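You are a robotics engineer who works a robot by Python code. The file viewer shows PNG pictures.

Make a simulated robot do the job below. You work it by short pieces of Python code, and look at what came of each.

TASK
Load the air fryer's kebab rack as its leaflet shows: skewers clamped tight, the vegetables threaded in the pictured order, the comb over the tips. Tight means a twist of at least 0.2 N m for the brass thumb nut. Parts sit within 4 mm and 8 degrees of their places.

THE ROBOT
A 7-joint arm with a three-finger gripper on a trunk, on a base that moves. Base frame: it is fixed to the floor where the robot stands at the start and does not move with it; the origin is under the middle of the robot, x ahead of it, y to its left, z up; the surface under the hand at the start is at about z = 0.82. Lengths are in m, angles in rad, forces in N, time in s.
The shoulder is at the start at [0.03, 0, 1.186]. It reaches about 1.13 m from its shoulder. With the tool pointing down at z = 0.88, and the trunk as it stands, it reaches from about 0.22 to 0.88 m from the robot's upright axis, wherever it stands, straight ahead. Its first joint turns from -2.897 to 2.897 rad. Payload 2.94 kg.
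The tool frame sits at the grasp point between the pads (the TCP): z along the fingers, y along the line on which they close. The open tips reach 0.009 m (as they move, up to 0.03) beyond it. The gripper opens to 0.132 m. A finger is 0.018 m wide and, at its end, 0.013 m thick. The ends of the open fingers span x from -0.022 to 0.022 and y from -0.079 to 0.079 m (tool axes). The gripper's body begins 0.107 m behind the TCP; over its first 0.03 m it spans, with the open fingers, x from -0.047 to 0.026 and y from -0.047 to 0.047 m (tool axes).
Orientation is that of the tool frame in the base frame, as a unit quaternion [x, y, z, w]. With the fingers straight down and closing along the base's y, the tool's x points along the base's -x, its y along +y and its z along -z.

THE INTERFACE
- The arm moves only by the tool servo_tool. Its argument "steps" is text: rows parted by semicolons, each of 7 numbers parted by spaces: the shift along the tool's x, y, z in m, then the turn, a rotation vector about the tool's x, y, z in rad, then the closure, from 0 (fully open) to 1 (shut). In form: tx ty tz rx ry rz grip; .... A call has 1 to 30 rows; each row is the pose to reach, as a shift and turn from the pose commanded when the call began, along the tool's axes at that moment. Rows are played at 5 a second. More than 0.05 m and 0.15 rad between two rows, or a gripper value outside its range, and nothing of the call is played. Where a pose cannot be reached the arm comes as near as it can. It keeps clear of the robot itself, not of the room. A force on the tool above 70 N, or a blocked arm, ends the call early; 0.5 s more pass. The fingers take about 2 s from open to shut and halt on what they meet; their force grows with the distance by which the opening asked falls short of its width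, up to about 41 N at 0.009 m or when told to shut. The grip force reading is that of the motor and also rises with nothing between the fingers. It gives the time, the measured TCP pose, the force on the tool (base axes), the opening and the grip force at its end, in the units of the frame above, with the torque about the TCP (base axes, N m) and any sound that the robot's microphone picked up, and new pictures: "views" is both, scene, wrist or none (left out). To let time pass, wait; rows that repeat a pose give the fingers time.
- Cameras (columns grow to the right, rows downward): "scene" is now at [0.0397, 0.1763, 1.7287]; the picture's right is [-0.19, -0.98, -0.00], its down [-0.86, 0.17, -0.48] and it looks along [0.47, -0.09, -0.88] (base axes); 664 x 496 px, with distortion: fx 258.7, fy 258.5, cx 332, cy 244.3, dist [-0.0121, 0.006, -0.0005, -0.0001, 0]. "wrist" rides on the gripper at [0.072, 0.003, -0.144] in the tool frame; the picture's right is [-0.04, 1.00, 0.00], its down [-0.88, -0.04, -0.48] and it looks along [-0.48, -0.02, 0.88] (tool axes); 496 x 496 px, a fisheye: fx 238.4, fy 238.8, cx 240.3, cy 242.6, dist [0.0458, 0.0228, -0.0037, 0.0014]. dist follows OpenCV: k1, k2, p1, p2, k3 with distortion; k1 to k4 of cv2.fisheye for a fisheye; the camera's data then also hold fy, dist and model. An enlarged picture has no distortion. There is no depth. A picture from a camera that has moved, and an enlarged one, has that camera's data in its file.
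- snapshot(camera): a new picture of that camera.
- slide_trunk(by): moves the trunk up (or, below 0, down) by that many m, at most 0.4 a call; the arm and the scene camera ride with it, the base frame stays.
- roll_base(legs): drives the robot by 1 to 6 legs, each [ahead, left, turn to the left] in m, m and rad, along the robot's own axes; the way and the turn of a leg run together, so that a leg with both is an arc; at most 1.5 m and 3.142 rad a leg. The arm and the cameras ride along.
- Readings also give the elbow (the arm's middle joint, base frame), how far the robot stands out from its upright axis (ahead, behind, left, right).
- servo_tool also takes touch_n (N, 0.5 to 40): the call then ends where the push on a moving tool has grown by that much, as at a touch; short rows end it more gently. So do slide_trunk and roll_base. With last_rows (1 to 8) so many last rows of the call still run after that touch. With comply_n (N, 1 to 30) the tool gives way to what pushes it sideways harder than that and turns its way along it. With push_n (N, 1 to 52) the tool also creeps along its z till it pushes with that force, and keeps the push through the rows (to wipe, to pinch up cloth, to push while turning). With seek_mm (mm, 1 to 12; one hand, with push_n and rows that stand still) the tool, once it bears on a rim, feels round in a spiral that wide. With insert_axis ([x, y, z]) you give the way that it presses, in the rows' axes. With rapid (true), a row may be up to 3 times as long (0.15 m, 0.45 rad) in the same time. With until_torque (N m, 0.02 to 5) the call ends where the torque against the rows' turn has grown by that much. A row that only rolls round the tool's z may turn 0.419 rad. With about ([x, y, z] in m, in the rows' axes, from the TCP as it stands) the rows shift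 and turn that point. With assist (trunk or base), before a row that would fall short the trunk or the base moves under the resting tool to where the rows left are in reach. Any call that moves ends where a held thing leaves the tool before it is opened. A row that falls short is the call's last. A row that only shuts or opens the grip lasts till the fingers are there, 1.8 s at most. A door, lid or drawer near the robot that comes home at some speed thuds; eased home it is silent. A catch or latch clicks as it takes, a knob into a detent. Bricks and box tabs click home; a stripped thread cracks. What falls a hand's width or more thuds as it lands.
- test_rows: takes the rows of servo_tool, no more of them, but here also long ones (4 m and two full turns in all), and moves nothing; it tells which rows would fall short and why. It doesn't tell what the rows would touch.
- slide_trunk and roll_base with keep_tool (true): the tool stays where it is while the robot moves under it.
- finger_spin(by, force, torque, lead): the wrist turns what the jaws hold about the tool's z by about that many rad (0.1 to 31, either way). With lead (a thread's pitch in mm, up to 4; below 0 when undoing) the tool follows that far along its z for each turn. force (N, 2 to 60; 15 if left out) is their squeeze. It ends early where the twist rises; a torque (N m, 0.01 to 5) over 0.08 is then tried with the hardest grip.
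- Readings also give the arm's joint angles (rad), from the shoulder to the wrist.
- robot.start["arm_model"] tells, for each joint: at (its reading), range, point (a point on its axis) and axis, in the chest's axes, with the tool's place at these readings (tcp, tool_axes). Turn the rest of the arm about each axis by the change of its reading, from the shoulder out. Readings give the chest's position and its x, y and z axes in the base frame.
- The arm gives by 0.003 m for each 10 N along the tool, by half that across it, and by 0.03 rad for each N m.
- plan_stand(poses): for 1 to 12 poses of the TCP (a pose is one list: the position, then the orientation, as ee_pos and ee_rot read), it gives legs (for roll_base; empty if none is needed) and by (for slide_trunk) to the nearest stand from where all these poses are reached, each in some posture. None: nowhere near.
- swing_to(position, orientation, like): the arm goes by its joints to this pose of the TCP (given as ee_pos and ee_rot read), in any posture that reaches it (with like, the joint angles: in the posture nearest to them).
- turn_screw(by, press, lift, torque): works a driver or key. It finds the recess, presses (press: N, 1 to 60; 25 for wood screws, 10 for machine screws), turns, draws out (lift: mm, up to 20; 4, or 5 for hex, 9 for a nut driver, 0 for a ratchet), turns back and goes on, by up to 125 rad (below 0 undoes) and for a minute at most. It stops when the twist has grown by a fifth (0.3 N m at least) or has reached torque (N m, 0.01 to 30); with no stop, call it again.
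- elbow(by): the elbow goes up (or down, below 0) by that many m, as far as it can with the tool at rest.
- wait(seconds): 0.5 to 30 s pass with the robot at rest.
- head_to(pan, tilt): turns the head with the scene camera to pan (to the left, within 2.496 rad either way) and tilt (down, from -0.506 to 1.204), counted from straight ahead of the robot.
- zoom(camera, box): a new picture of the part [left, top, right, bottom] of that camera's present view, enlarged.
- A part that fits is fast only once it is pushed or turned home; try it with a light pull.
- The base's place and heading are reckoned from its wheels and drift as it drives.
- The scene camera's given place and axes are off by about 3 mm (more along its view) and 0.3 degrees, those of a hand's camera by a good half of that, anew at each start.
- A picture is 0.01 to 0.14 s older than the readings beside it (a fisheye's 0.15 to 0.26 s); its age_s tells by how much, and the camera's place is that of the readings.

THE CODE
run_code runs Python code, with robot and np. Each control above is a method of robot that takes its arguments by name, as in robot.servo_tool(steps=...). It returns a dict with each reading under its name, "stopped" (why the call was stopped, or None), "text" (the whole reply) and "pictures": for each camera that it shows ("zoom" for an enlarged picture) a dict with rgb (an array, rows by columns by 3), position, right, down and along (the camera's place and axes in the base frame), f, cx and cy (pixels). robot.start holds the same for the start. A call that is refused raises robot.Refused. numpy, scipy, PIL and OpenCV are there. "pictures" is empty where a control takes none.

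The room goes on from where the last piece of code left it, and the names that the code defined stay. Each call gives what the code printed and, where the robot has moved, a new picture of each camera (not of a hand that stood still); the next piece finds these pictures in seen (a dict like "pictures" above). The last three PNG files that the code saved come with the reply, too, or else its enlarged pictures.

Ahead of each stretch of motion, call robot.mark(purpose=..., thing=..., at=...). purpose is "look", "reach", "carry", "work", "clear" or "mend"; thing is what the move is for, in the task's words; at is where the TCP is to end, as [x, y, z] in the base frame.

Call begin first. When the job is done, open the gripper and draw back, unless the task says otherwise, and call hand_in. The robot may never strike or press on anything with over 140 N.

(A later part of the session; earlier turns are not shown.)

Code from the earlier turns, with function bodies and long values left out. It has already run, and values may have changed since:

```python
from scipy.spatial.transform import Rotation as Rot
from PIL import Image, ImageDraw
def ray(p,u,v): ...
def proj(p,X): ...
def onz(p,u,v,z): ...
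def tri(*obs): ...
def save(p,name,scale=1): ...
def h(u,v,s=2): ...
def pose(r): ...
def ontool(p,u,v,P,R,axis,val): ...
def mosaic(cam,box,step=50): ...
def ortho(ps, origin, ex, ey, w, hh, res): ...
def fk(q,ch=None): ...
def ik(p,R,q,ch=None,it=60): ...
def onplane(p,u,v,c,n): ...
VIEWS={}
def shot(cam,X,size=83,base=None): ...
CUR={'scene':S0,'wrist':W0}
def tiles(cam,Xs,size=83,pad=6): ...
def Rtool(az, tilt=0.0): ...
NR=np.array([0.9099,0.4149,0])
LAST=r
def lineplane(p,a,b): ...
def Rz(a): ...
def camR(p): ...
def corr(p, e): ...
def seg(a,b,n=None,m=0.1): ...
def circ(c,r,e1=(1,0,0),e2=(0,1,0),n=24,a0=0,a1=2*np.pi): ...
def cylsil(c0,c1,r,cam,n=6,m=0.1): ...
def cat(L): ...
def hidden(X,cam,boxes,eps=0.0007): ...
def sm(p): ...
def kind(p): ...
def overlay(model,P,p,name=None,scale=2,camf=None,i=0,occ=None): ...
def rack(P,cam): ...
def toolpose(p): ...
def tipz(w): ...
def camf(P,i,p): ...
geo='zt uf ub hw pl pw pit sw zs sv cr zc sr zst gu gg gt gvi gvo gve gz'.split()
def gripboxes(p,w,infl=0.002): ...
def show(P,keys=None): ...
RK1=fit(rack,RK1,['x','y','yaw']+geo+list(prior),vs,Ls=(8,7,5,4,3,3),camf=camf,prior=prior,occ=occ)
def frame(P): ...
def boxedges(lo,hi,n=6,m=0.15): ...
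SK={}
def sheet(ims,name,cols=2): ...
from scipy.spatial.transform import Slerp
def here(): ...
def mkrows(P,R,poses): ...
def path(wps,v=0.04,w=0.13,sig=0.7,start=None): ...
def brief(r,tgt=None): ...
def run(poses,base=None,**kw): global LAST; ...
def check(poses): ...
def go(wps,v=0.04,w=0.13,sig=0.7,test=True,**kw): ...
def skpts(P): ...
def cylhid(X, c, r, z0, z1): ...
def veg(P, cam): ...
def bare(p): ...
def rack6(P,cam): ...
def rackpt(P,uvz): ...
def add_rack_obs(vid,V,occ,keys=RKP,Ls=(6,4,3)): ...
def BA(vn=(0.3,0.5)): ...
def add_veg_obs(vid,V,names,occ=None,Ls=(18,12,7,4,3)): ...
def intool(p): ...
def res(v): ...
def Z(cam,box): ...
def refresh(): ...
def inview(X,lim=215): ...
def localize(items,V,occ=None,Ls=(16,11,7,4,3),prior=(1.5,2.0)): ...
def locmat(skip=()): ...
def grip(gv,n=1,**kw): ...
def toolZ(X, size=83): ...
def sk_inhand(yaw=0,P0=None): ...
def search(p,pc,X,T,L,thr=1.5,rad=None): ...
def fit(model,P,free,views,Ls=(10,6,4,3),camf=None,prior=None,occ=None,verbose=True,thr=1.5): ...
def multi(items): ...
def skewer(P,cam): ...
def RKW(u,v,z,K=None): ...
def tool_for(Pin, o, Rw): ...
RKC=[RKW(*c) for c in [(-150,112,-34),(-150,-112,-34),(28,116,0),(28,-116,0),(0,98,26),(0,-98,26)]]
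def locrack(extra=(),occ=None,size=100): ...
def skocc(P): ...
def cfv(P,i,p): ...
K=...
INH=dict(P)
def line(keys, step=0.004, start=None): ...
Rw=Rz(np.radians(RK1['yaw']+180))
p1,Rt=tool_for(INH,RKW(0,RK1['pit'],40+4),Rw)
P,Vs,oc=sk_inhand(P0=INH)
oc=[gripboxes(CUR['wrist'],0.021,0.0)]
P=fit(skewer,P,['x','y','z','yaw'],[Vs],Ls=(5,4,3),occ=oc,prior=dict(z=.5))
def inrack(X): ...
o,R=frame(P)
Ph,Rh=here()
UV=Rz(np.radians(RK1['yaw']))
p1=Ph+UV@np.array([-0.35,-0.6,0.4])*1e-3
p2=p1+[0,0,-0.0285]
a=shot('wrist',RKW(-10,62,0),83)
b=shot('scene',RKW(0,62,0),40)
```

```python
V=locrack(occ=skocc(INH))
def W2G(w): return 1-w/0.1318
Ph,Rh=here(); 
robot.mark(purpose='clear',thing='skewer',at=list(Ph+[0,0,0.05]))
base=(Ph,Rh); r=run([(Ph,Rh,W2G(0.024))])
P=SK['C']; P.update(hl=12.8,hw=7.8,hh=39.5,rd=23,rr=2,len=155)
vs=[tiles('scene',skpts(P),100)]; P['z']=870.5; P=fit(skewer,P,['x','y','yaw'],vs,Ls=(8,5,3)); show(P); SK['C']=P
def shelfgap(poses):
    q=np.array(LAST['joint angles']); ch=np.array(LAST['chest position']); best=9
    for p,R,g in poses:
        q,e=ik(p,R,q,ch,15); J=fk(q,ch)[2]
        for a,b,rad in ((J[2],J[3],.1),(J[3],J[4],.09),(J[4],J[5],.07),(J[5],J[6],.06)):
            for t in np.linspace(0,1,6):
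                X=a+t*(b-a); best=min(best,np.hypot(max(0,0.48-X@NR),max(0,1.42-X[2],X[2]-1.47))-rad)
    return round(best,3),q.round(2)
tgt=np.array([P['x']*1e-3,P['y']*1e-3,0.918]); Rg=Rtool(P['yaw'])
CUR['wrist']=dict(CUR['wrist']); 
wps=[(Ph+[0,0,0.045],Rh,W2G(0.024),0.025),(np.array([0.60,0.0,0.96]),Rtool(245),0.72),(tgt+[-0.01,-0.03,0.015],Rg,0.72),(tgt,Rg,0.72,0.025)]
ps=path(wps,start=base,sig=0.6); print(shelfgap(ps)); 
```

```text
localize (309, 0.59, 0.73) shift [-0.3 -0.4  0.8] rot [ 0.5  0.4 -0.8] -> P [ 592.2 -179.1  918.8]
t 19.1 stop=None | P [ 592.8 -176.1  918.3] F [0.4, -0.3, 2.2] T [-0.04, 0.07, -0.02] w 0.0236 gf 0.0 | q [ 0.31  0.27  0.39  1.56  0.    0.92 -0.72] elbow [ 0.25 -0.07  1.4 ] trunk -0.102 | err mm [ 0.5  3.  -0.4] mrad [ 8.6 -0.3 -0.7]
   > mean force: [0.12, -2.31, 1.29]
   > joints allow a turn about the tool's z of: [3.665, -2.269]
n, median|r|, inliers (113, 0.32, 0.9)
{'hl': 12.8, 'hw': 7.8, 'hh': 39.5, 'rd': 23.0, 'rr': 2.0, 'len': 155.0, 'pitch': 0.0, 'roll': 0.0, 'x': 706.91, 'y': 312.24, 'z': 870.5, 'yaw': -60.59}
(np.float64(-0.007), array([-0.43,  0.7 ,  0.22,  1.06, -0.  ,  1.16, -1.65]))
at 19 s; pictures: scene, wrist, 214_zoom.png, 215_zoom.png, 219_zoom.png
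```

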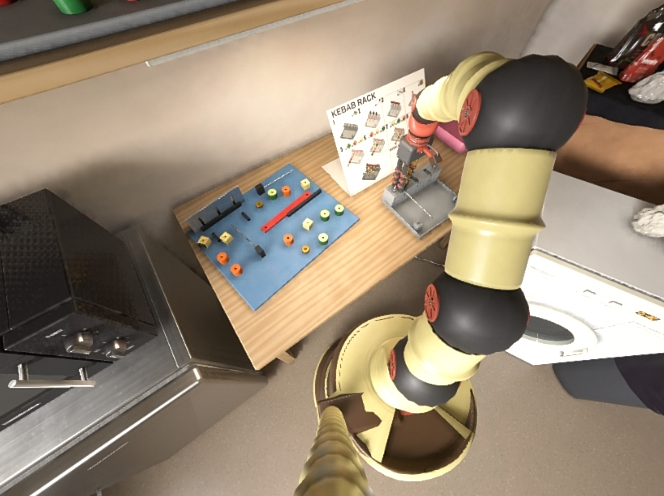

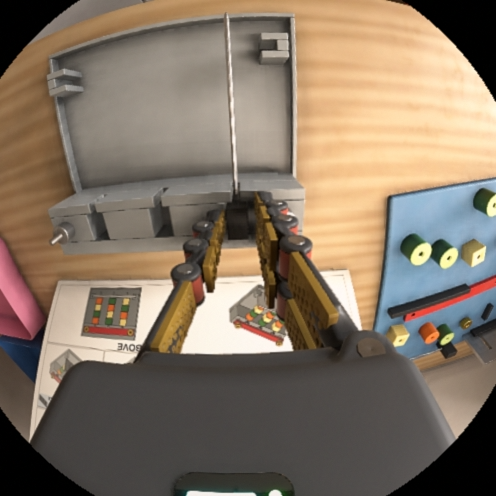

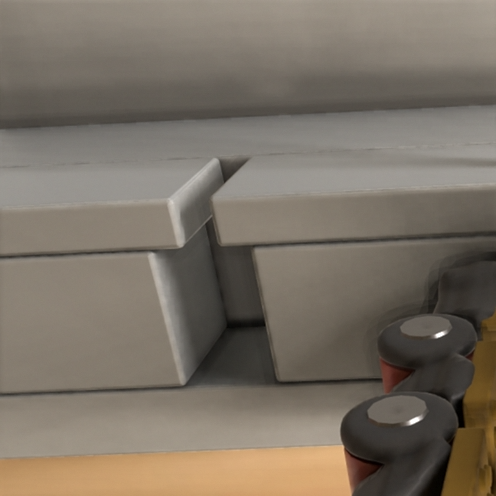

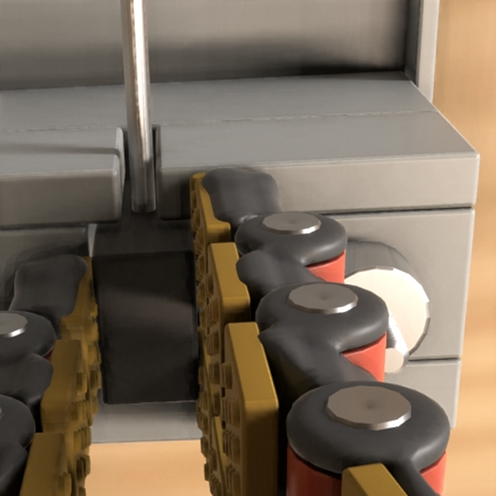

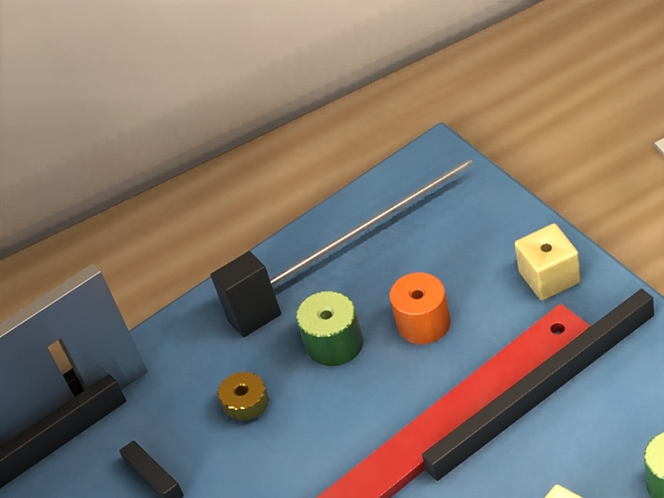

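```python
q=np.array(LAST['joint angles']); ch=np.array(LAST['chest position']); _,_,J=fk(q,ch); print(J,LAST['elbow'])
S=CUR['scene']; I=Image.fromarray(S['rgb']).resize((1328,992),Image.LANCZOS); d=ImageDraw.Draw(I)
def drawball(X,rad,col):
    w=X-S['position']; w/=np.linalg.norm(w); e1=np.cross(w,[0,0,1]); e1/=np.linalg.norm(e1); e2=np.cross(w,e1)
    d.line([tuple(x) for x in proj(S,circ(X,rad,e1,e2,40)[0])*2],fill=col,width=2)
drawball(J[3],0.06,'cyan'); drawball(J[3],0.08,'magenta'); drawball(J[4],0.05,'lime'); drawball(J[5],0.04,'yellow'); drawball((J[4]+J[5])/2,0.05,'lime'); drawball(J[2],0.08,'magenta')
I.save('a.png')
q=np.array(LAST['joint angles'])
for p,R,g in ps[::2]+ps[-1:]:
    q,e=ik(p,R,q,ch,15); J=fk(q,ch)[2]; print(p.round(3),[(round(J[i]@NR,3),round(J[i][2],3)) for i in (3,4,5)])
```

```text
[[ 0.0321  0.0015  0.8596]
 [ 0.0321  0.0015  1.0376]
 [ 0.0883 -0.0165  1.2533]
 [ 0.2493 -0.0679  1.4055]
 [ 0.3737 -0.1076  1.3595]
 [ 0.5877 -0.1759  1.1911]
 [ 0.5882 -0.1759  1.1211]] [0.2484, -0.0674, 1.4041]
[ 0.592 -0.179  0.926] [(np.float64(0.2), np.float64(1.405)), (np.float64(0.297), np.float64(1.36)), (np.float64(0.465), np.float64(1.194))]
[ 0.593 -0.169  0.959] [(np.float64(0.191), np.float64(1.416)), (np.float64(0.292), np.float64(1.379)), (np.float64(0.47), np.float64(1.227))]
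[ 0.595 -0.113  0.962] [(np.float64(0.196), np.float64(1.421)), (np.float64(0.304), np.float64(1.383)), (np.float64(0.495), np.float64(1.23))]
[ 0.598 -0.052  0.961] [(np.float64(0.204), np.float64(1.423)), (np.float64(0.319), np.float64(1.384)), (np.float64(0.522), np.float64(1.229))]
[0.605 0.012 0.959] [(np.float64(0.219), np.float64(1.42)), (np.float64(0.341), np.float64(1.382)), (np.float64(0.556), np.float64(1.227))]
[0.628 0.083 0.952] [(np.float64(0.251), np.float64(1.406)), (np.float64(0.379), np.float64(1.371)), (np.float64(0.606), np.float64(1.22))]
[0.653 0.154 0.945] [(np.float64(0.288), np.float64(1.387)), (np.float64(0.42), np.float64(1.356)), (np.float64(0.658), np.float64(1.213))]
[0.678 0.226 0.938] [(np.float64(0.326), np.float64(1.36)), (np.float64(0.462), np.float64(1.336)), (np.float64(0.71), np.float64(1.206))]
[0.699 0.289 0.928] [(np.float64(0.363), np.float64(1.327)), (np.float64(0.5), np.float64(1.311)), (np.float64(0.756), np.float64(1.196))]
[0.707 0.312 0.918] [(np.float64(0.377), np.float64(1.311)), (np.float64(0.515), np.float64(1.297)), (np.float64(0.773), np.float64(1.186))]
[0.707 0.312 0.918] [(np.float64(0.377), np.float64(1.311)), (np.float64(0.515), np.float64(1.297)), (np.float64(0.773), np.float64(1.186))]
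at 19 s; pictures: a.png
```

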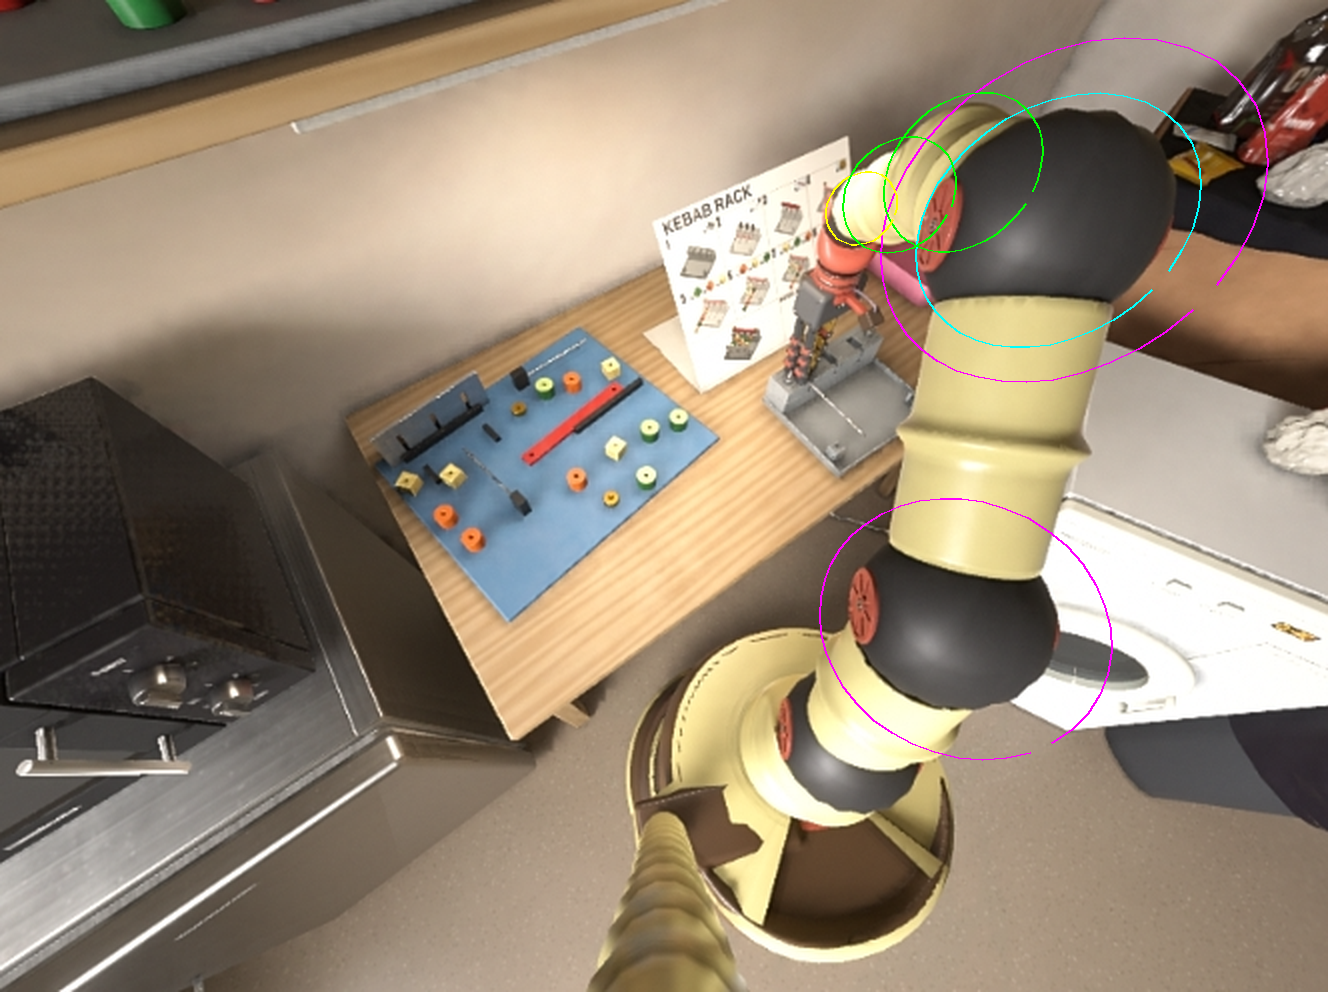

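```python
def shelfgap(poses):
    q=np.array(LAST['joint angles']); ch=np.array(LAST['chest position']); best=9
    for p,R,g in poses:
        q,e=ik(p,R,q,ch,15); J=fk(q,ch)[2]
        for a,b,rad in ((J[2],J[3],.058),(J[3],J[4],.056),(J[4],J[5],.05),(J[5],J[6],.05)):
            for t in np.linspace(0,1,6):
                X=a+t*(b-a); best=min(best,np.hypot(max(0,0.48-X@NR),max(0,1.42-X[2],X[2]-1.47))-rad)
    return round(float(best),3),q.round(2)
V=locrack()
Ph,Rh=here()
robot.mark(purpose='reach',thing='skewer',at=[tgt[0],tgt[1],0.8895])
wps=[(Ph+[0,0,0.045],Rh,W2G(0.024),0.025),(np.array([0.60,0.0,0.955]),Rtool(245),0.72),(tgt+[-0.015,-0.04,0.01],Rg,0.72),(tgt,Rg,0.72,0.025)]
r=go(wps,sig=0.6)
def sk_look(n):
    V=locmat(); P=dict(SK[n]); P.update(hl=12.8,hw=7.8,hh=39.5,rd=23,rr=2,len=155,z=870.5)
    vs=[tiles('wrist',skpts(P)),tiles('scene',skpts(P),100)]; occ=[gripboxes(CUR['wrist'],LAST['width']),gripboxes(CUR['wrist'],LAST['width'],.01)]
    P=fit(skewer,P,['x','y','yaw'],vs[:1],Ls=(12,8,5,3),occ=occ); show(P,['x','y','z','yaw']); SK[n]=P
    overlay(skewer,P,shot('wrist',frame(P)[0],130),'a.png',occ=occ[0],scale=1.5)
sk_look('C')
```

```text
localize (323, 0.61, 0.77) shift [-1.3 -1.3  1. ] rot [-0.8 -1.4  1. ] -> P [ 591.5 -177.3  919.3]
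19 rows: every row is in reach
t 24.0 stop=None | P [709.  310.  914.3] F [0.5, 0.7, 0.7] T [0.0, 0.06, 0.03] w 0.0374 gf 0.1 | q [-0.43  0.68  0.23  1.06  0.    1.17 -1.65] elbow [0.34 0.14 1.31] trunk -0.102 | err mm [ 2.1 -2.2 -3.7] mrad [ 0.2  5.1 -5. ]
   > joints allow a turn about the tool's z of: [4.538, -1.222]
localize (397, 0.68, 0.66) shift [-0.8  0.9  1.2] rot [-3.2  2.9 -2.9] -> P [708.3 310.9 915.5]
n, median|r|, inliers (109, 0.24, 0.86)
{'x': 707.57, 'y': 311.91, 'z': 870.5, 'yaw': -59.88}
at 24 s; pictures: scene, wrist, a.png
```

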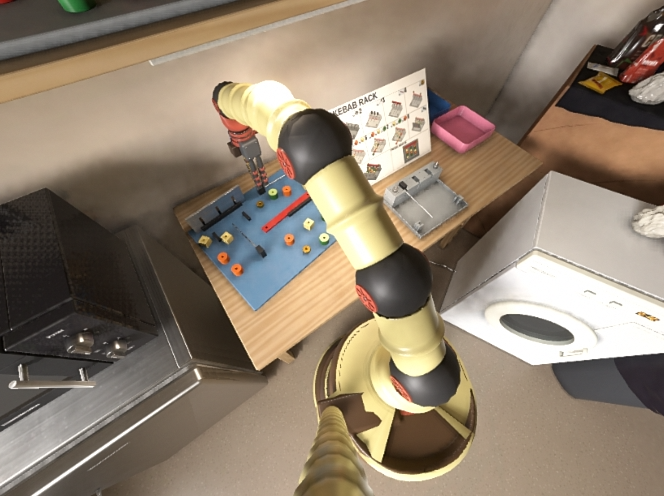

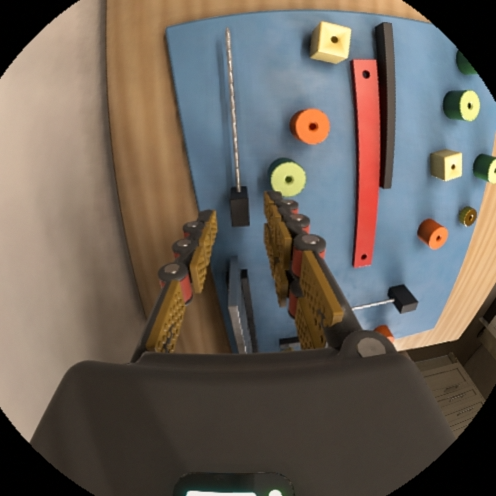

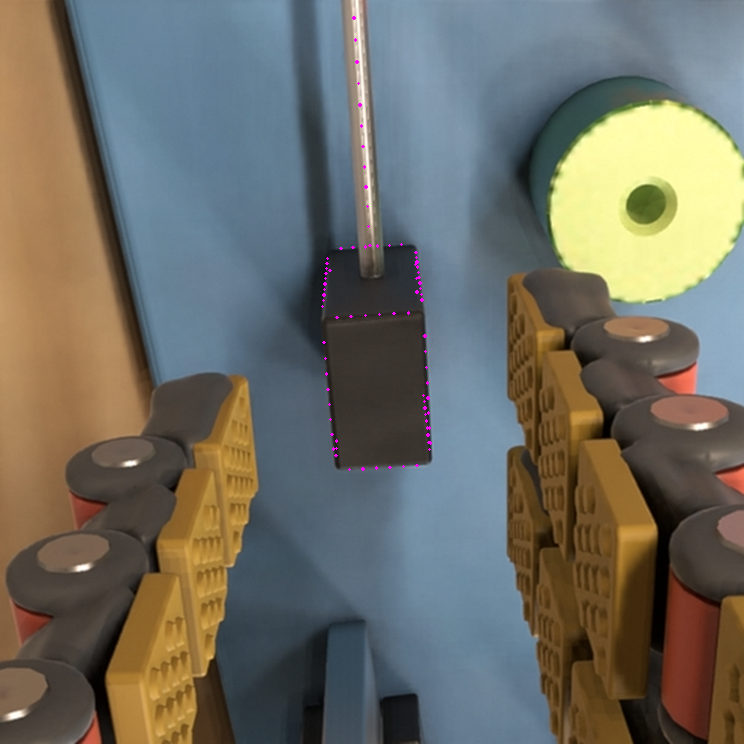

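```python
VIEWS['s4']=tiles('scene',RKC,100)
def sk_grasp(n,az_off=0):
    P=SK[n]; g=np.array([P['x']*1e-3,P['y']*1e-3,0.8893]); Rg=Rtool(P['yaw']+az_off)
    ps=path([(g,Rg,W2G(0.030))],v=0.015,sig=0.4); r=run(ps+[(g,Rg,1.0)])
    V=locmat()
    P,V,occ=sk_inhand(); occ=[gripboxes(CUR['wrist'],0.021,0.0)]; P.update(rr=2.0,len=155,yaw=0.3+az_off)
    P=fit(skewer,P,['x','y','z','yaw'],[V],Ls=(12,8,5,3),occ=occ,prior=dict(z=(here()[0][2]*-1e3+870.5,0.7))); show(P,['x','y','z','yaw']); print(P['_sd'])
    overlay(skewer,P,shot('wrist',frame(P)[0],100),'a.png',scale=1.5)
    return P
INH=sk_grasp('C')
```

```text
t 26.1 stop=None | P [709.1 311.2 890. ] F [0.3, -0.8, -0.9] T [-0.02, -0.02, -0.01] w 0.0161 gf 38.7 | q [-0.43  0.7   0.25  1.07  0.    1.12 -1.68] elbow [0.35 0.14 1.31] trunk -0.102 | err mm [ 1.5 -0.7  0.7] mrad [1.2 0.7 7.5]
   > joints allow a turn about the tool's z of: [4.538, -1.222]
localize (297, 0.46, 0.74) shift [0.  0.1 0.2] rot [-0.5  2.1 -1.1] -> P [709.1 311.3 890.2]
n, median|r|, inliers (106, 0.42, 0.75)
{'x': -1.47, 'y': -0.01, 'z': -20.0, 'yaw': -0.05}
{'x': 0.18, 'y': 0.04, 'z': 0.41, 'yaw': 0.03}
at 26 s; pictures: scene, wrist, a.png
```

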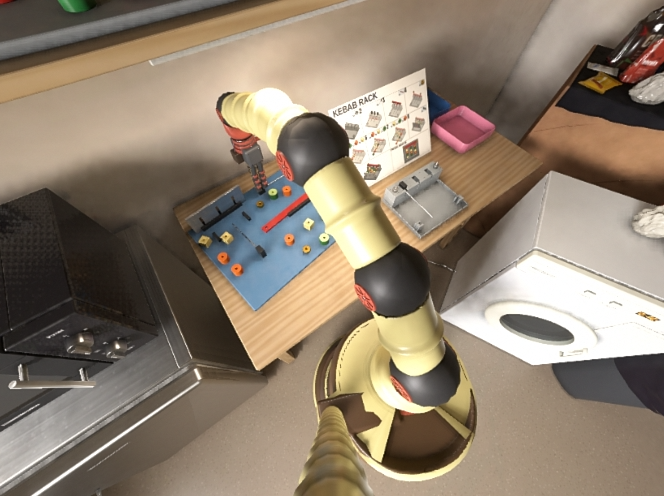

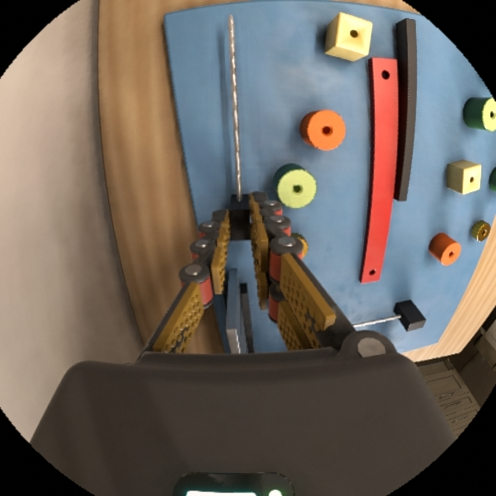

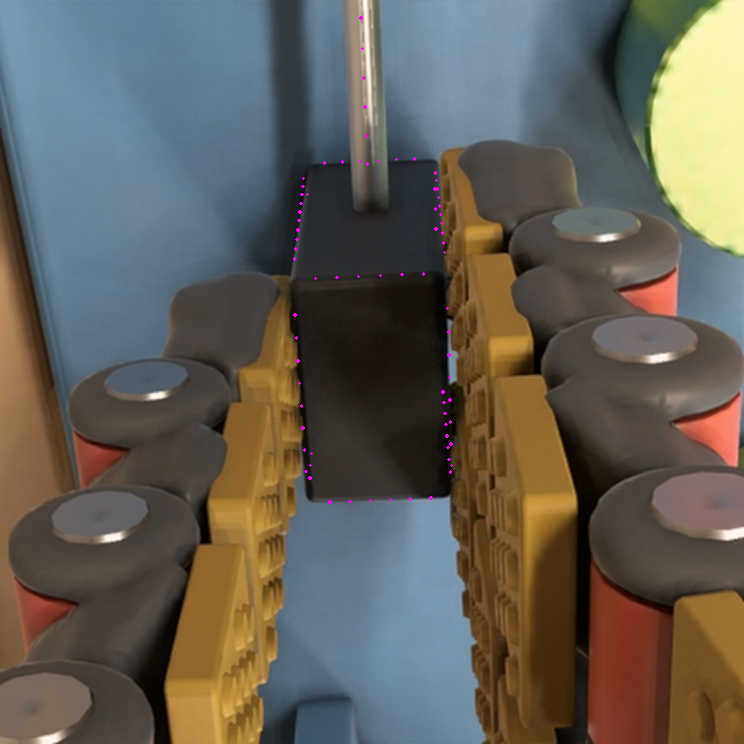

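```python
def sk_measure(vv):
    global INH
    V=locrack(occ=skocc(INH)+placedocc())
    P,Vs,oc=sk_inhand(P0=INH); oc=[gripboxes(CUR['wrist'],0.021,0.0)]
    P=fit(skewer,P,['x','y','z','yaw'],[Vs],Ls=(5,4,3),occ=oc,prior=dict(z=.3)); show(P,['x','y','z','yaw']); INH=P
    o,R=frame(P); print('bottom',inrack(o-R[:,2]*0.040)-[0,vv,0],'axes',Rot.from_matrix(Rw.T@R).as_rotvec()*1e3)
    a=shot('wrist',o-R[:,2]*0.03,62); b=shot('scene',RKW(0,vv,0),30)
    sheet([overlay(multi([(rack6,RK1),(skewer,P)]),{},a,scale=1.5),overlay(multi([(rack6,RK1),(skewer,P)]),{},b,scale=1.2)],'a.png')
PLACED=[62]
def placedocc():
    o=RKW(0,0,0); R=Rz(np.radians(RK1['yaw'])); B=[]
    for v in PLACED: B+=[(o,R,(-.0145,(v-9.5)*1e-3,-.02),(.0145,(v+9.5)*1e-3,.0135)),(o,R,(-.157,(v-3)*1e-3,-.014),(0,(v+3)*1e-3,-.008))]
    return B
Ph,Rh=here()
ph,Rt=tool_for(INH,RKW(0,0,40+5),Rw)
robot.mark(purpose='carry',thing='skewer',at=list(ph-[0,0,0.033]))
wps=[(Ph+[0,0,0.042],Rh,1.0,0.025),([0.58,0.17,0.96],Rtool(245)),([0.57,-0.11,0.995],Rtool(208)),(ph+[0,0,0.035],Rt),(ph,Rt,1.0,0.018)]
print(shelfgap(path(wps,sig=0.6)))
r=go(wps,sig=0.6); sk_measure(0)
```

```text
(0.024, array([ 0.39,  0.36,  0.34,  1.4 , -0.  ,  1.05, -0.81]))
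24 rows: every row is in reach
t 31.8 stop=None | P [ 613.7 -237.3  950.4] F [0.0, -0.6, 0.3] T [-0.02, -0.02, -0.04] w 0.0161 gf 40.3 | q [ 0.39  0.33  0.36  1.41  0.01  1.03 -0.81] elbow [ 0.26 -0.09  1.39] trunk -0.102 | err mm [-2.6 -0.3 -2.9] mrad [ 2.3 -4.5 -1.9]
   > joints allow a turn about the tool's z of: [3.665, -2.094]
localize (289, 0.65, 0.67) shift [-0.  -0.7  1.4] rot [-0.1  0.3 -1.4] -> P [ 613.6 -238.   951.8]
n, median|r|, inliers (107, 0.82, 0.66)
{'x': -1.46, 'y': -0.07, 'z': -20.08, 'yaw': 0.05}
bottom [-2.5269  0.2686  3.4267] axes [-0.2293  4.7581 -1.5403]
at 32 s; pictures: scene, wrist, a.png
```

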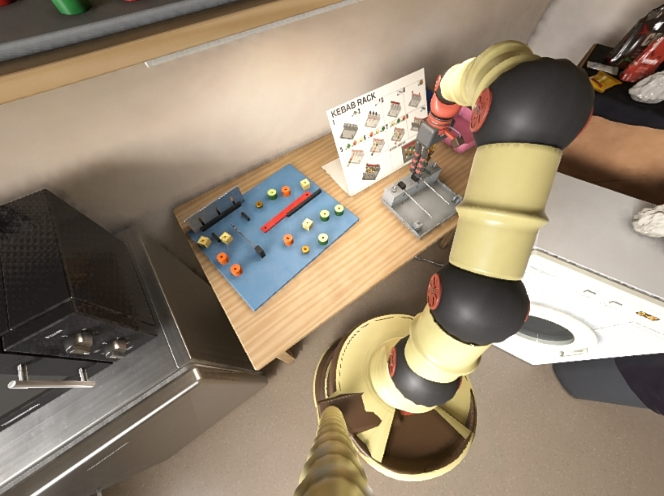

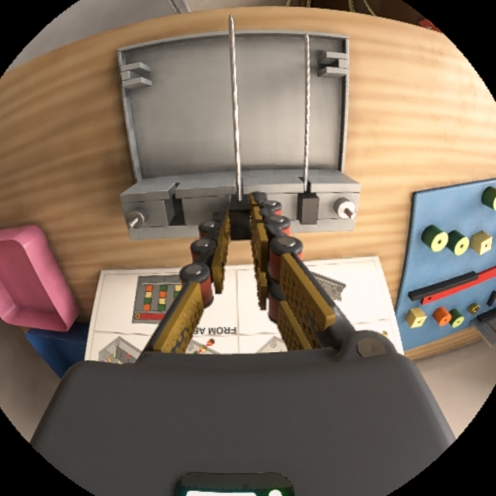

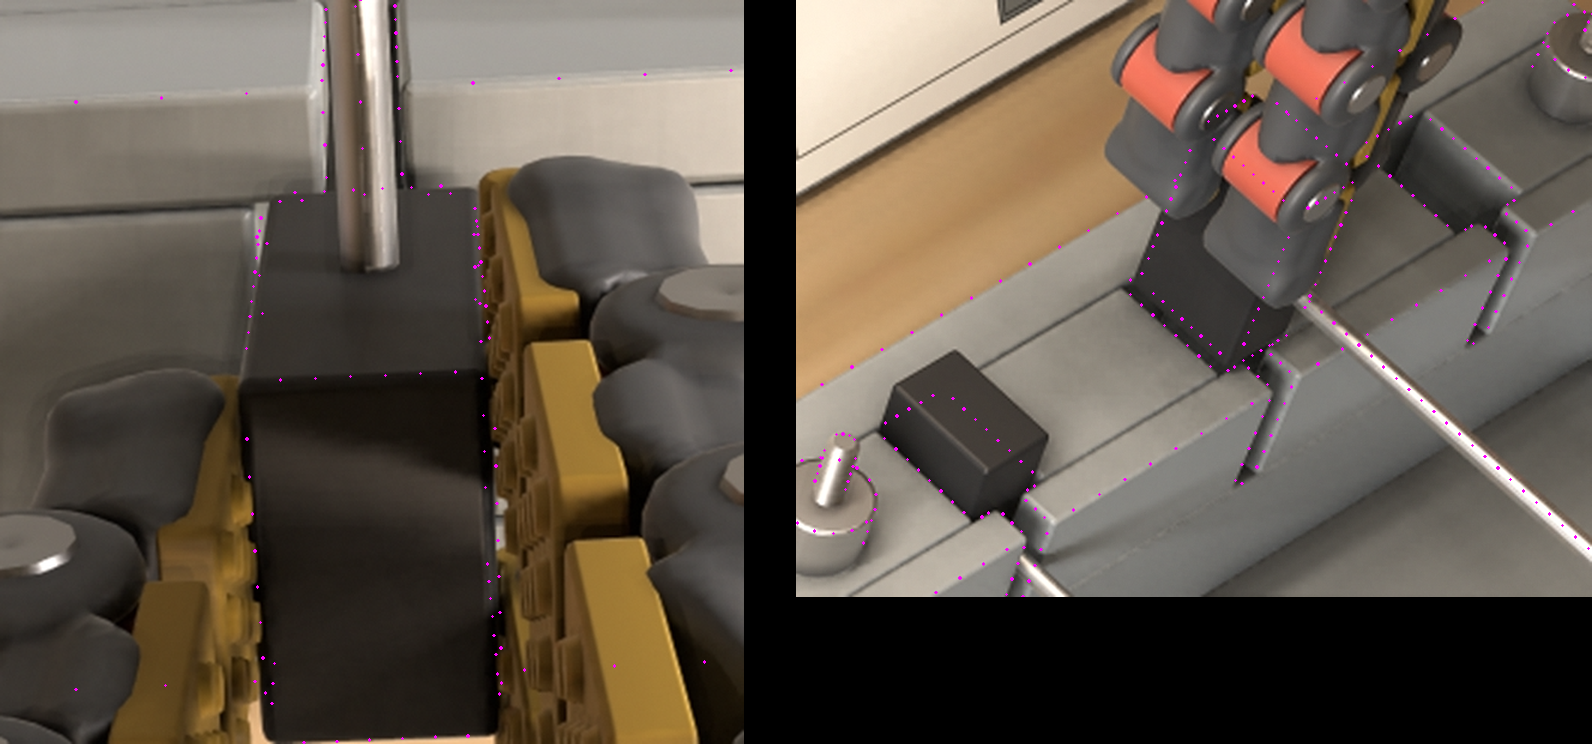

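```python
def sk_insert(vv,du=0.,dv=0.):
    o,R=frame(INH); zb=inrack(o-R[:,2]*0.040)[2]
    p1,Rt=tool_for(INH,RKW(du,vv+dv,40+min(zb,2.5)),Rw); p2,_=tool_for(INH,RKW(du,vv+dv,12-1.5),Rw)
    r=run(line([(p1,Rt,1.0)],0.0015)+line([(p2,Rt,1.0)],0.004,start=(p1,Rt)),touch_n=6)
    sk_measure(vv); return r
r=sk_insert(0,-0.2,-0.1)
```

```text
t 33.4 stop=stopped in row 5: the force on the tool changed by as much as was asked; the commanded pose now lies on the row's line, as far along as the tool got | P [ 616.3 -235.7  945.9] F [-0.3, 0.0, 0.6] T [-0.01, -0.04, -0.03] w 0.0161 gf 41.2 | q [ 0.39  0.34  0.36  1.41  0.01  1.03 -0.8 ] elbow [ 0.26 -0.1   1.4 ] trunk -0.102 | err mm [ 0.1  1.6 27. ] mrad [ 2.9 -6.1 -0.5]
   > joints allow a turn about the tool's z of: [3.665, -2.094]
   > stopped in row 5: the force on the tool changed by as much as was asked; the commanded pose now lies on the row's line, as far along as the tool got
localize (304, 0.76, 0.66) shift [ 0.2 -1.2  0.6] rot [-3.   4.6 -0. ] -> P [ 616.5 -236.9  946.5]
n, median|r|, inliers (108, 0.71, 0.71)
{'x': -1.41, 'y': 0.07, 'z': -20.05, 'yaw': -0.01}
bottom [ 0.2987 -0.0653 -1.8491] axes [ 0.7205  1.3626 -1.5985]
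at 33 s; pictures: scene, wrist, a.png
```

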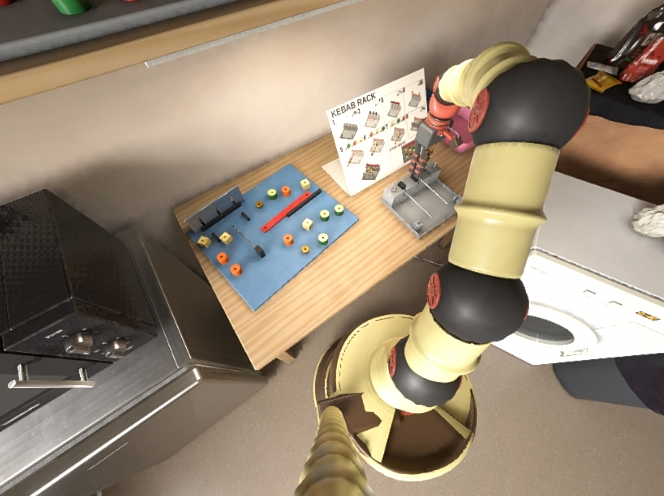

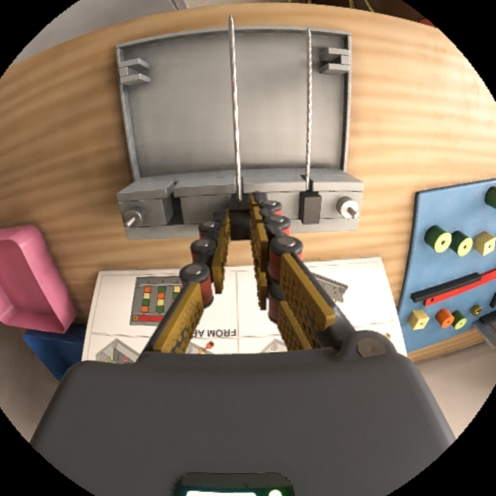

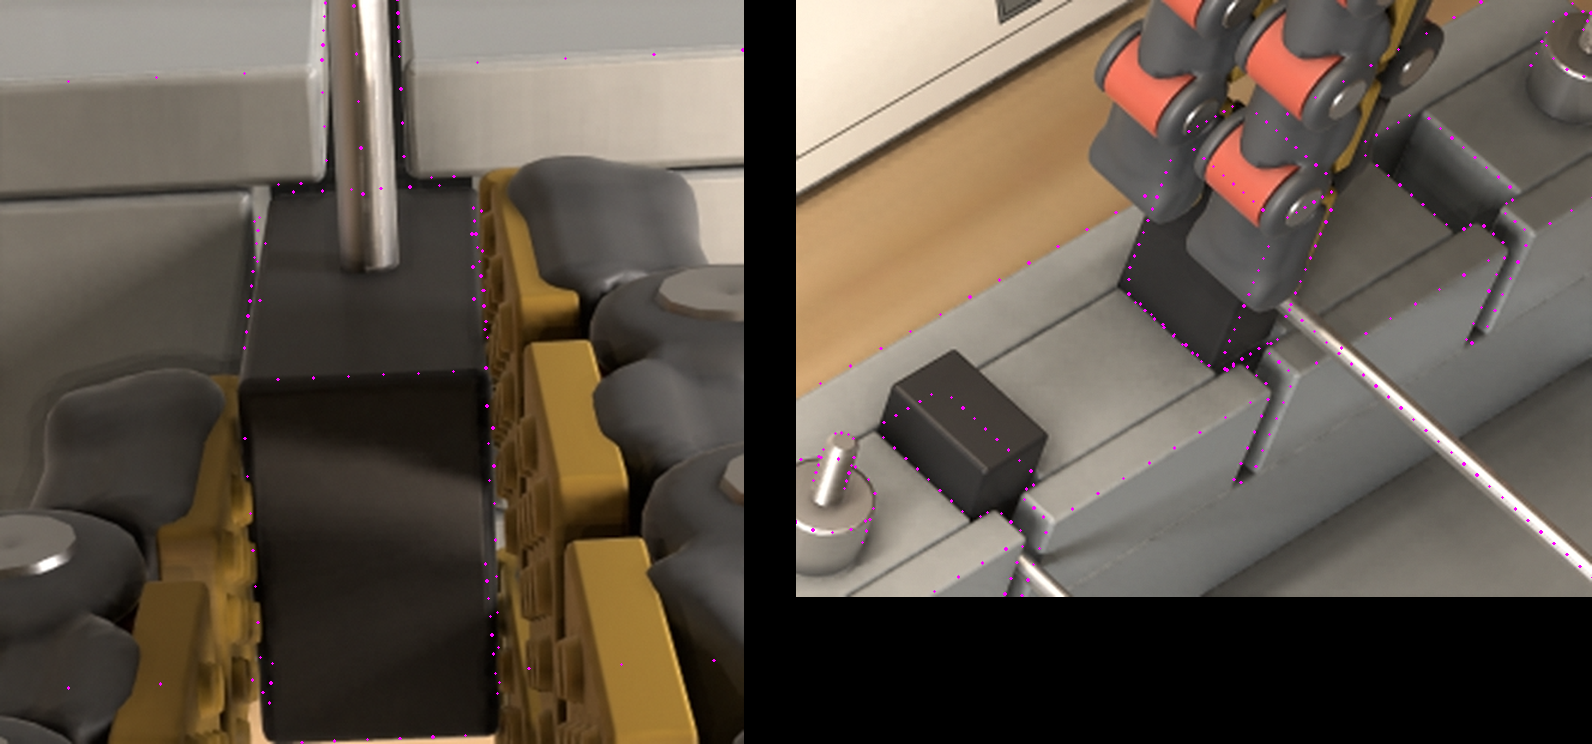

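```python
Ph,Rh=here()
p1=Ph+UV@np.array([-0.6,-0.1,0.4])*1e-3; p2=p1+[0,0,-0.029]
r=run([(p1,Rh,1.0)]+line([(p2,Rh,1.0)],0.004,start=(p1,Rh)),touch_n=6); sk_measure(0)
```

```text
t 35.5 stop=None | P [ 616.3 -236.6  919.8] F [1.1, -2.3, 2.3] T [-0.11, -0.11, 0.05] w 0.0161 gf 41.4 | q [ 0.39  0.35  0.38  1.42  0.    0.98 -0.8 ] elbow [ 0.27 -0.1   1.38] trunk -0.102 | err mm [0.3 0.6 1.9] mrad [-1.9 -4.7  0.1]
   > joints allow a turn about the tool's z of: [3.665, -2.094]
localize (303, 0.7, 0.7) shift [ 0.  -0.1  2.3] rot [-2.3  2.5 -0.1] -> P [ 616.3 -236.7  922.1]
n, median|r|, inliers (97, 0.67, 0.67)
{'x': -1.29, 'y': 0.0, 'z': -19.96, 'yaw': 0.03}
bottom [  0.0873  -0.0306 -26.1412] axes [ 5.4574  1.6606 -0.8094]
at 36 s; pictures: scene, wrist, a.png
```

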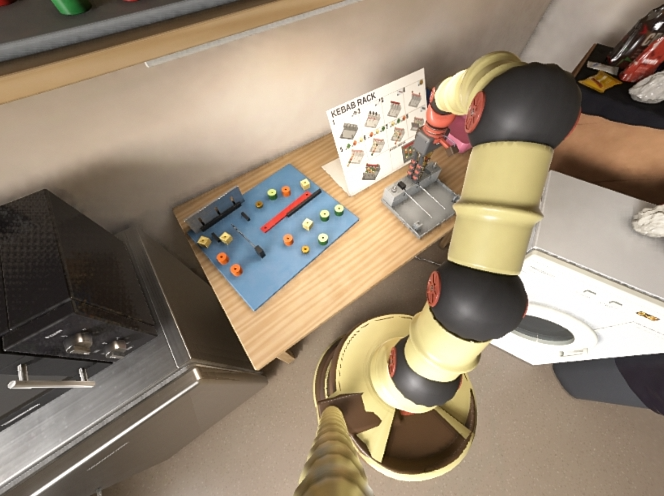

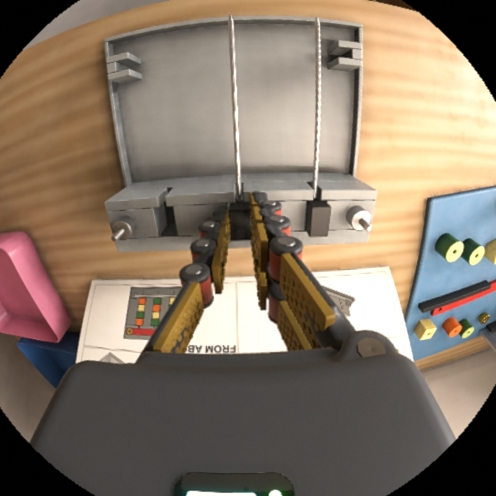

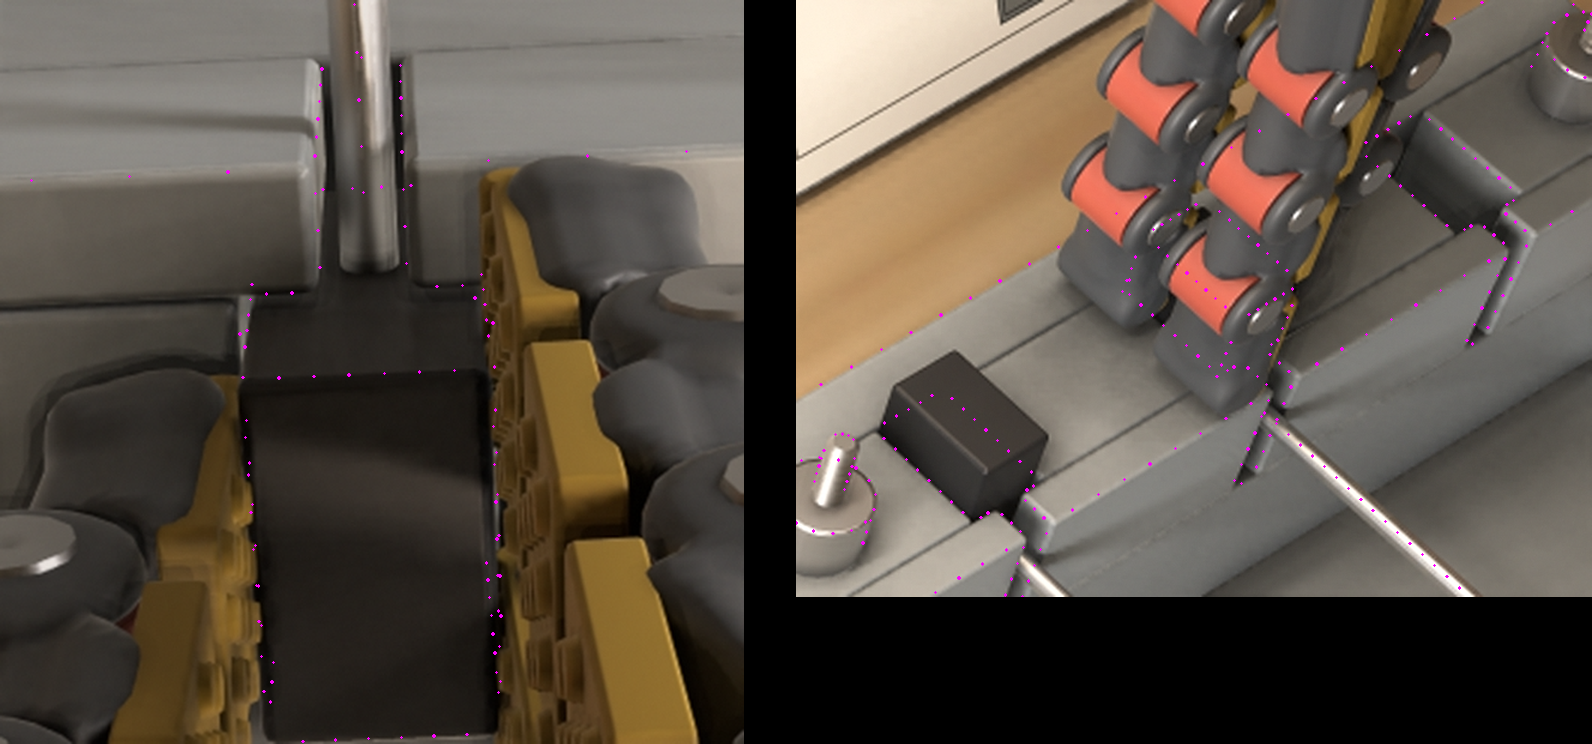

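```python
Ph,Rh=here(); p=Ph+UV@np.array([0,-0.7,-2.0])*1e-3
r=run([(p,Rh,1.0),(p,Rh,W2G(0.026))]); PLACED=[62,0]
V=locrack(occ=placedocc()); Ph,Rh=here()
P=SK['B']; P.update(hl=12.8,hw=7.8,hh=39.5,rd=23,rr=2,len=155,z=870.5)
P=fit(skewer,P,['x','y','yaw'],[tiles('scene',skpts(P),100)],Ls=(8,5,3)); show(P,['x','y','yaw']); SK['B']=P
tgt=np.array([P['x']*1e-3,P['y']*1e-3,0.918]); Rg=Rtool(P['yaw']+180)
robot.mark(purpose='reach',thing='skewer',at=[tgt[0],tgt[1],0.8893])
wps=[(Ph+[0,0,0.043],Rh,W2G(0.026),0.025),(tgt+[0.02,-0.07,0.02],Rg,0.72),(tgt,Rg,0.72,0.025)]
r=go(wps,sig=0.6); sk_look('B')
```

```text
t 36.4 stop=None | P [ 617.5 -236.5  918.6] F [-0.7, -1.6, 5.6] T [0.02, -0.02, 0.04] w 0.0257 gf 0.0 | q [ 0.39  0.36  0.38  1.41  0.    0.98 -0.8 ] elbow [ 0.27 -0.1   1.39] trunk -0.102 | err mm [ 0.9  0.8 -1.5] mrad [ 2.8  5.7 -0.1]
   > joints allow a turn about the tool's z of: [3.665, -2.094]
localize (304, 0.72, 0.67) shift [-1.1  0.1 -0. ] rot [-0.8  1.4  0.1] -> P [ 616.4 -236.4  918.6]
n, median|r|, inliers (108, 0.18, 0.99)
{'x': 450.24, 'y': 326.92, 'yaw': 35.25}
20 rows: every row is in reach
t 40.9 stop=None | P [450.9 328.3 915.2] F [0.1, -0.5, -0.2] T [-0.03, -0.01, 0.0] w 0.0368 gf 0.1 | q [-0.66  0.12  0.47  1.68 -0.01  0.86  0.05] elbow [0.18 0.11 1.42] trunk -0.102 | err mm [ 0.7  1.4 -2.8] mrad [-5.2 -6.9  2.1]
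   > joints allow a turn about the tool's z of: [2.967, -2.967]
localize (665, 0.55, 0.74) shift [-0.2 -1.5  1.2] rot [-1.3 -0.1  0. ] -> P [450.7 326.8 916.4]
n, median|r|, inliers (114, 0.44, 0.88)
{'x': 450.37, 'y': 326.92, 'z': 870.5, 'yaw': 35.46}
at 41 s; pictures: scene, wrist, a.png
```

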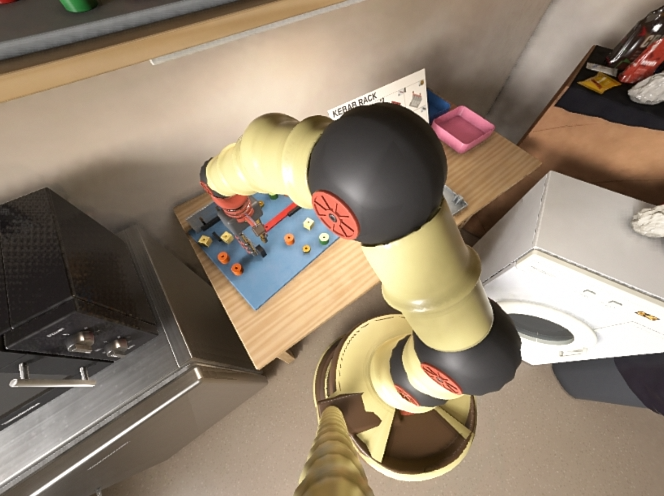

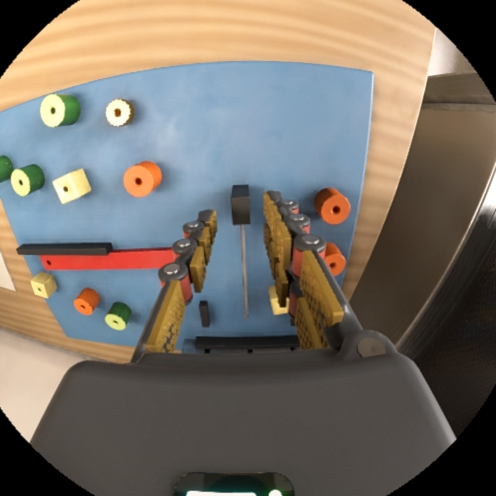

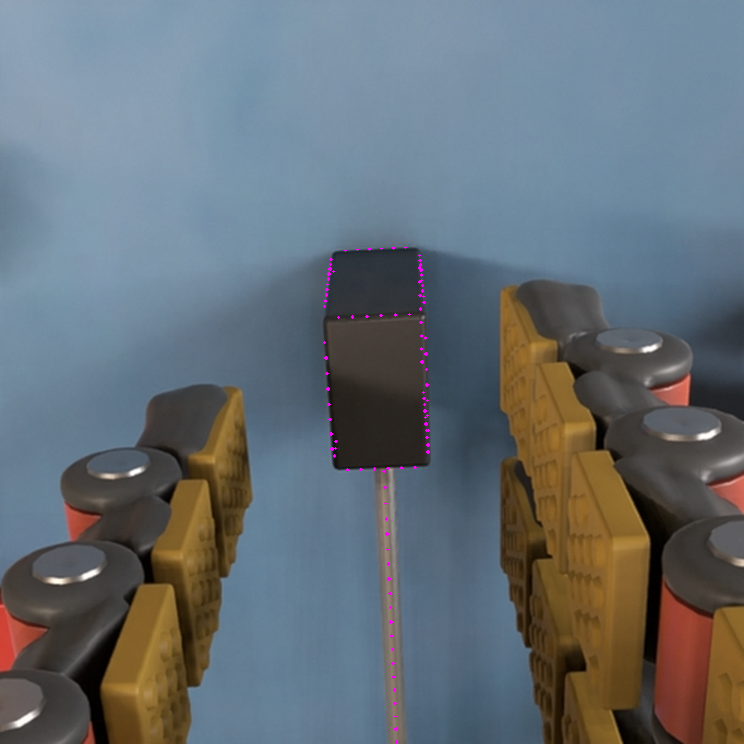

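```python
def tipz(w): return 0.009+0.021*(1-((max(w,0.03)-0.03)/0.102)**2)
P=SK['B']; g=np.array([P['x']*1e-3,P['y']*1e-3,0.8905]); Rg=Rtool(P['yaw']+180)
ps=path([(g,Rg,W2G(0.030))],v=0.015,sig=0.4); r=run(ps+[(g,Rg,1.0)])
V=locmat()
P,V,occ=sk_inhand(yaw=180); occ=[gripboxes(CUR['wrist'],0.021,0.0)]; P.update(rr=2.0,len=155,yaw=180.1,z=-20)
P=fit(skewer,P,['x','y','z','yaw'],[V],Ls=(12,8,5,3),occ=occ,prior=dict(z=(here()[0][2]*-1e3+870.5,0.7))); show(P,['x','y','z','yaw']); print(P['_sd']); INH=P
overlay(skewer,P,shot('wrist',frame(P)[0]+frame(P)[1][:,0]*.02,130),'a.png',scale=1.5)
```

```text
t 43.7 stop=None | P [449.5 327.3 889.9] F [0.0, 0.4, -1.0] T [0.03, 0.04, 0.01] w 0.0159 gf 41.3 | q [-0.66  0.13  0.5   1.69  0.01  0.81  0.03] elbow [0.18 0.12 1.41] trunk -0.102 | err mm [-0.8  0.3 -0.6] mrad [ 6.2  3.8 -2.4]
   > joints allow a turn about the tool's z of: [2.967, -2.967]
localize (553, 0.48, 0.78) shift [-0.5  0.9  1.6] rot [-0.7  0.2 -0.2] -> P [449.1 328.2 891.5]
n, median|r|, inliers (92, 1.12, 0.52)
{'x': -0.32, 'y': 0.25, 'z': -20.95, 'yaw': 179.57}
{'x': 0.19, 'y': 0.05, 'z': 0.46, 'yaw': 0.04}
at 44 s; pictures: scene, wrist, a.png
```

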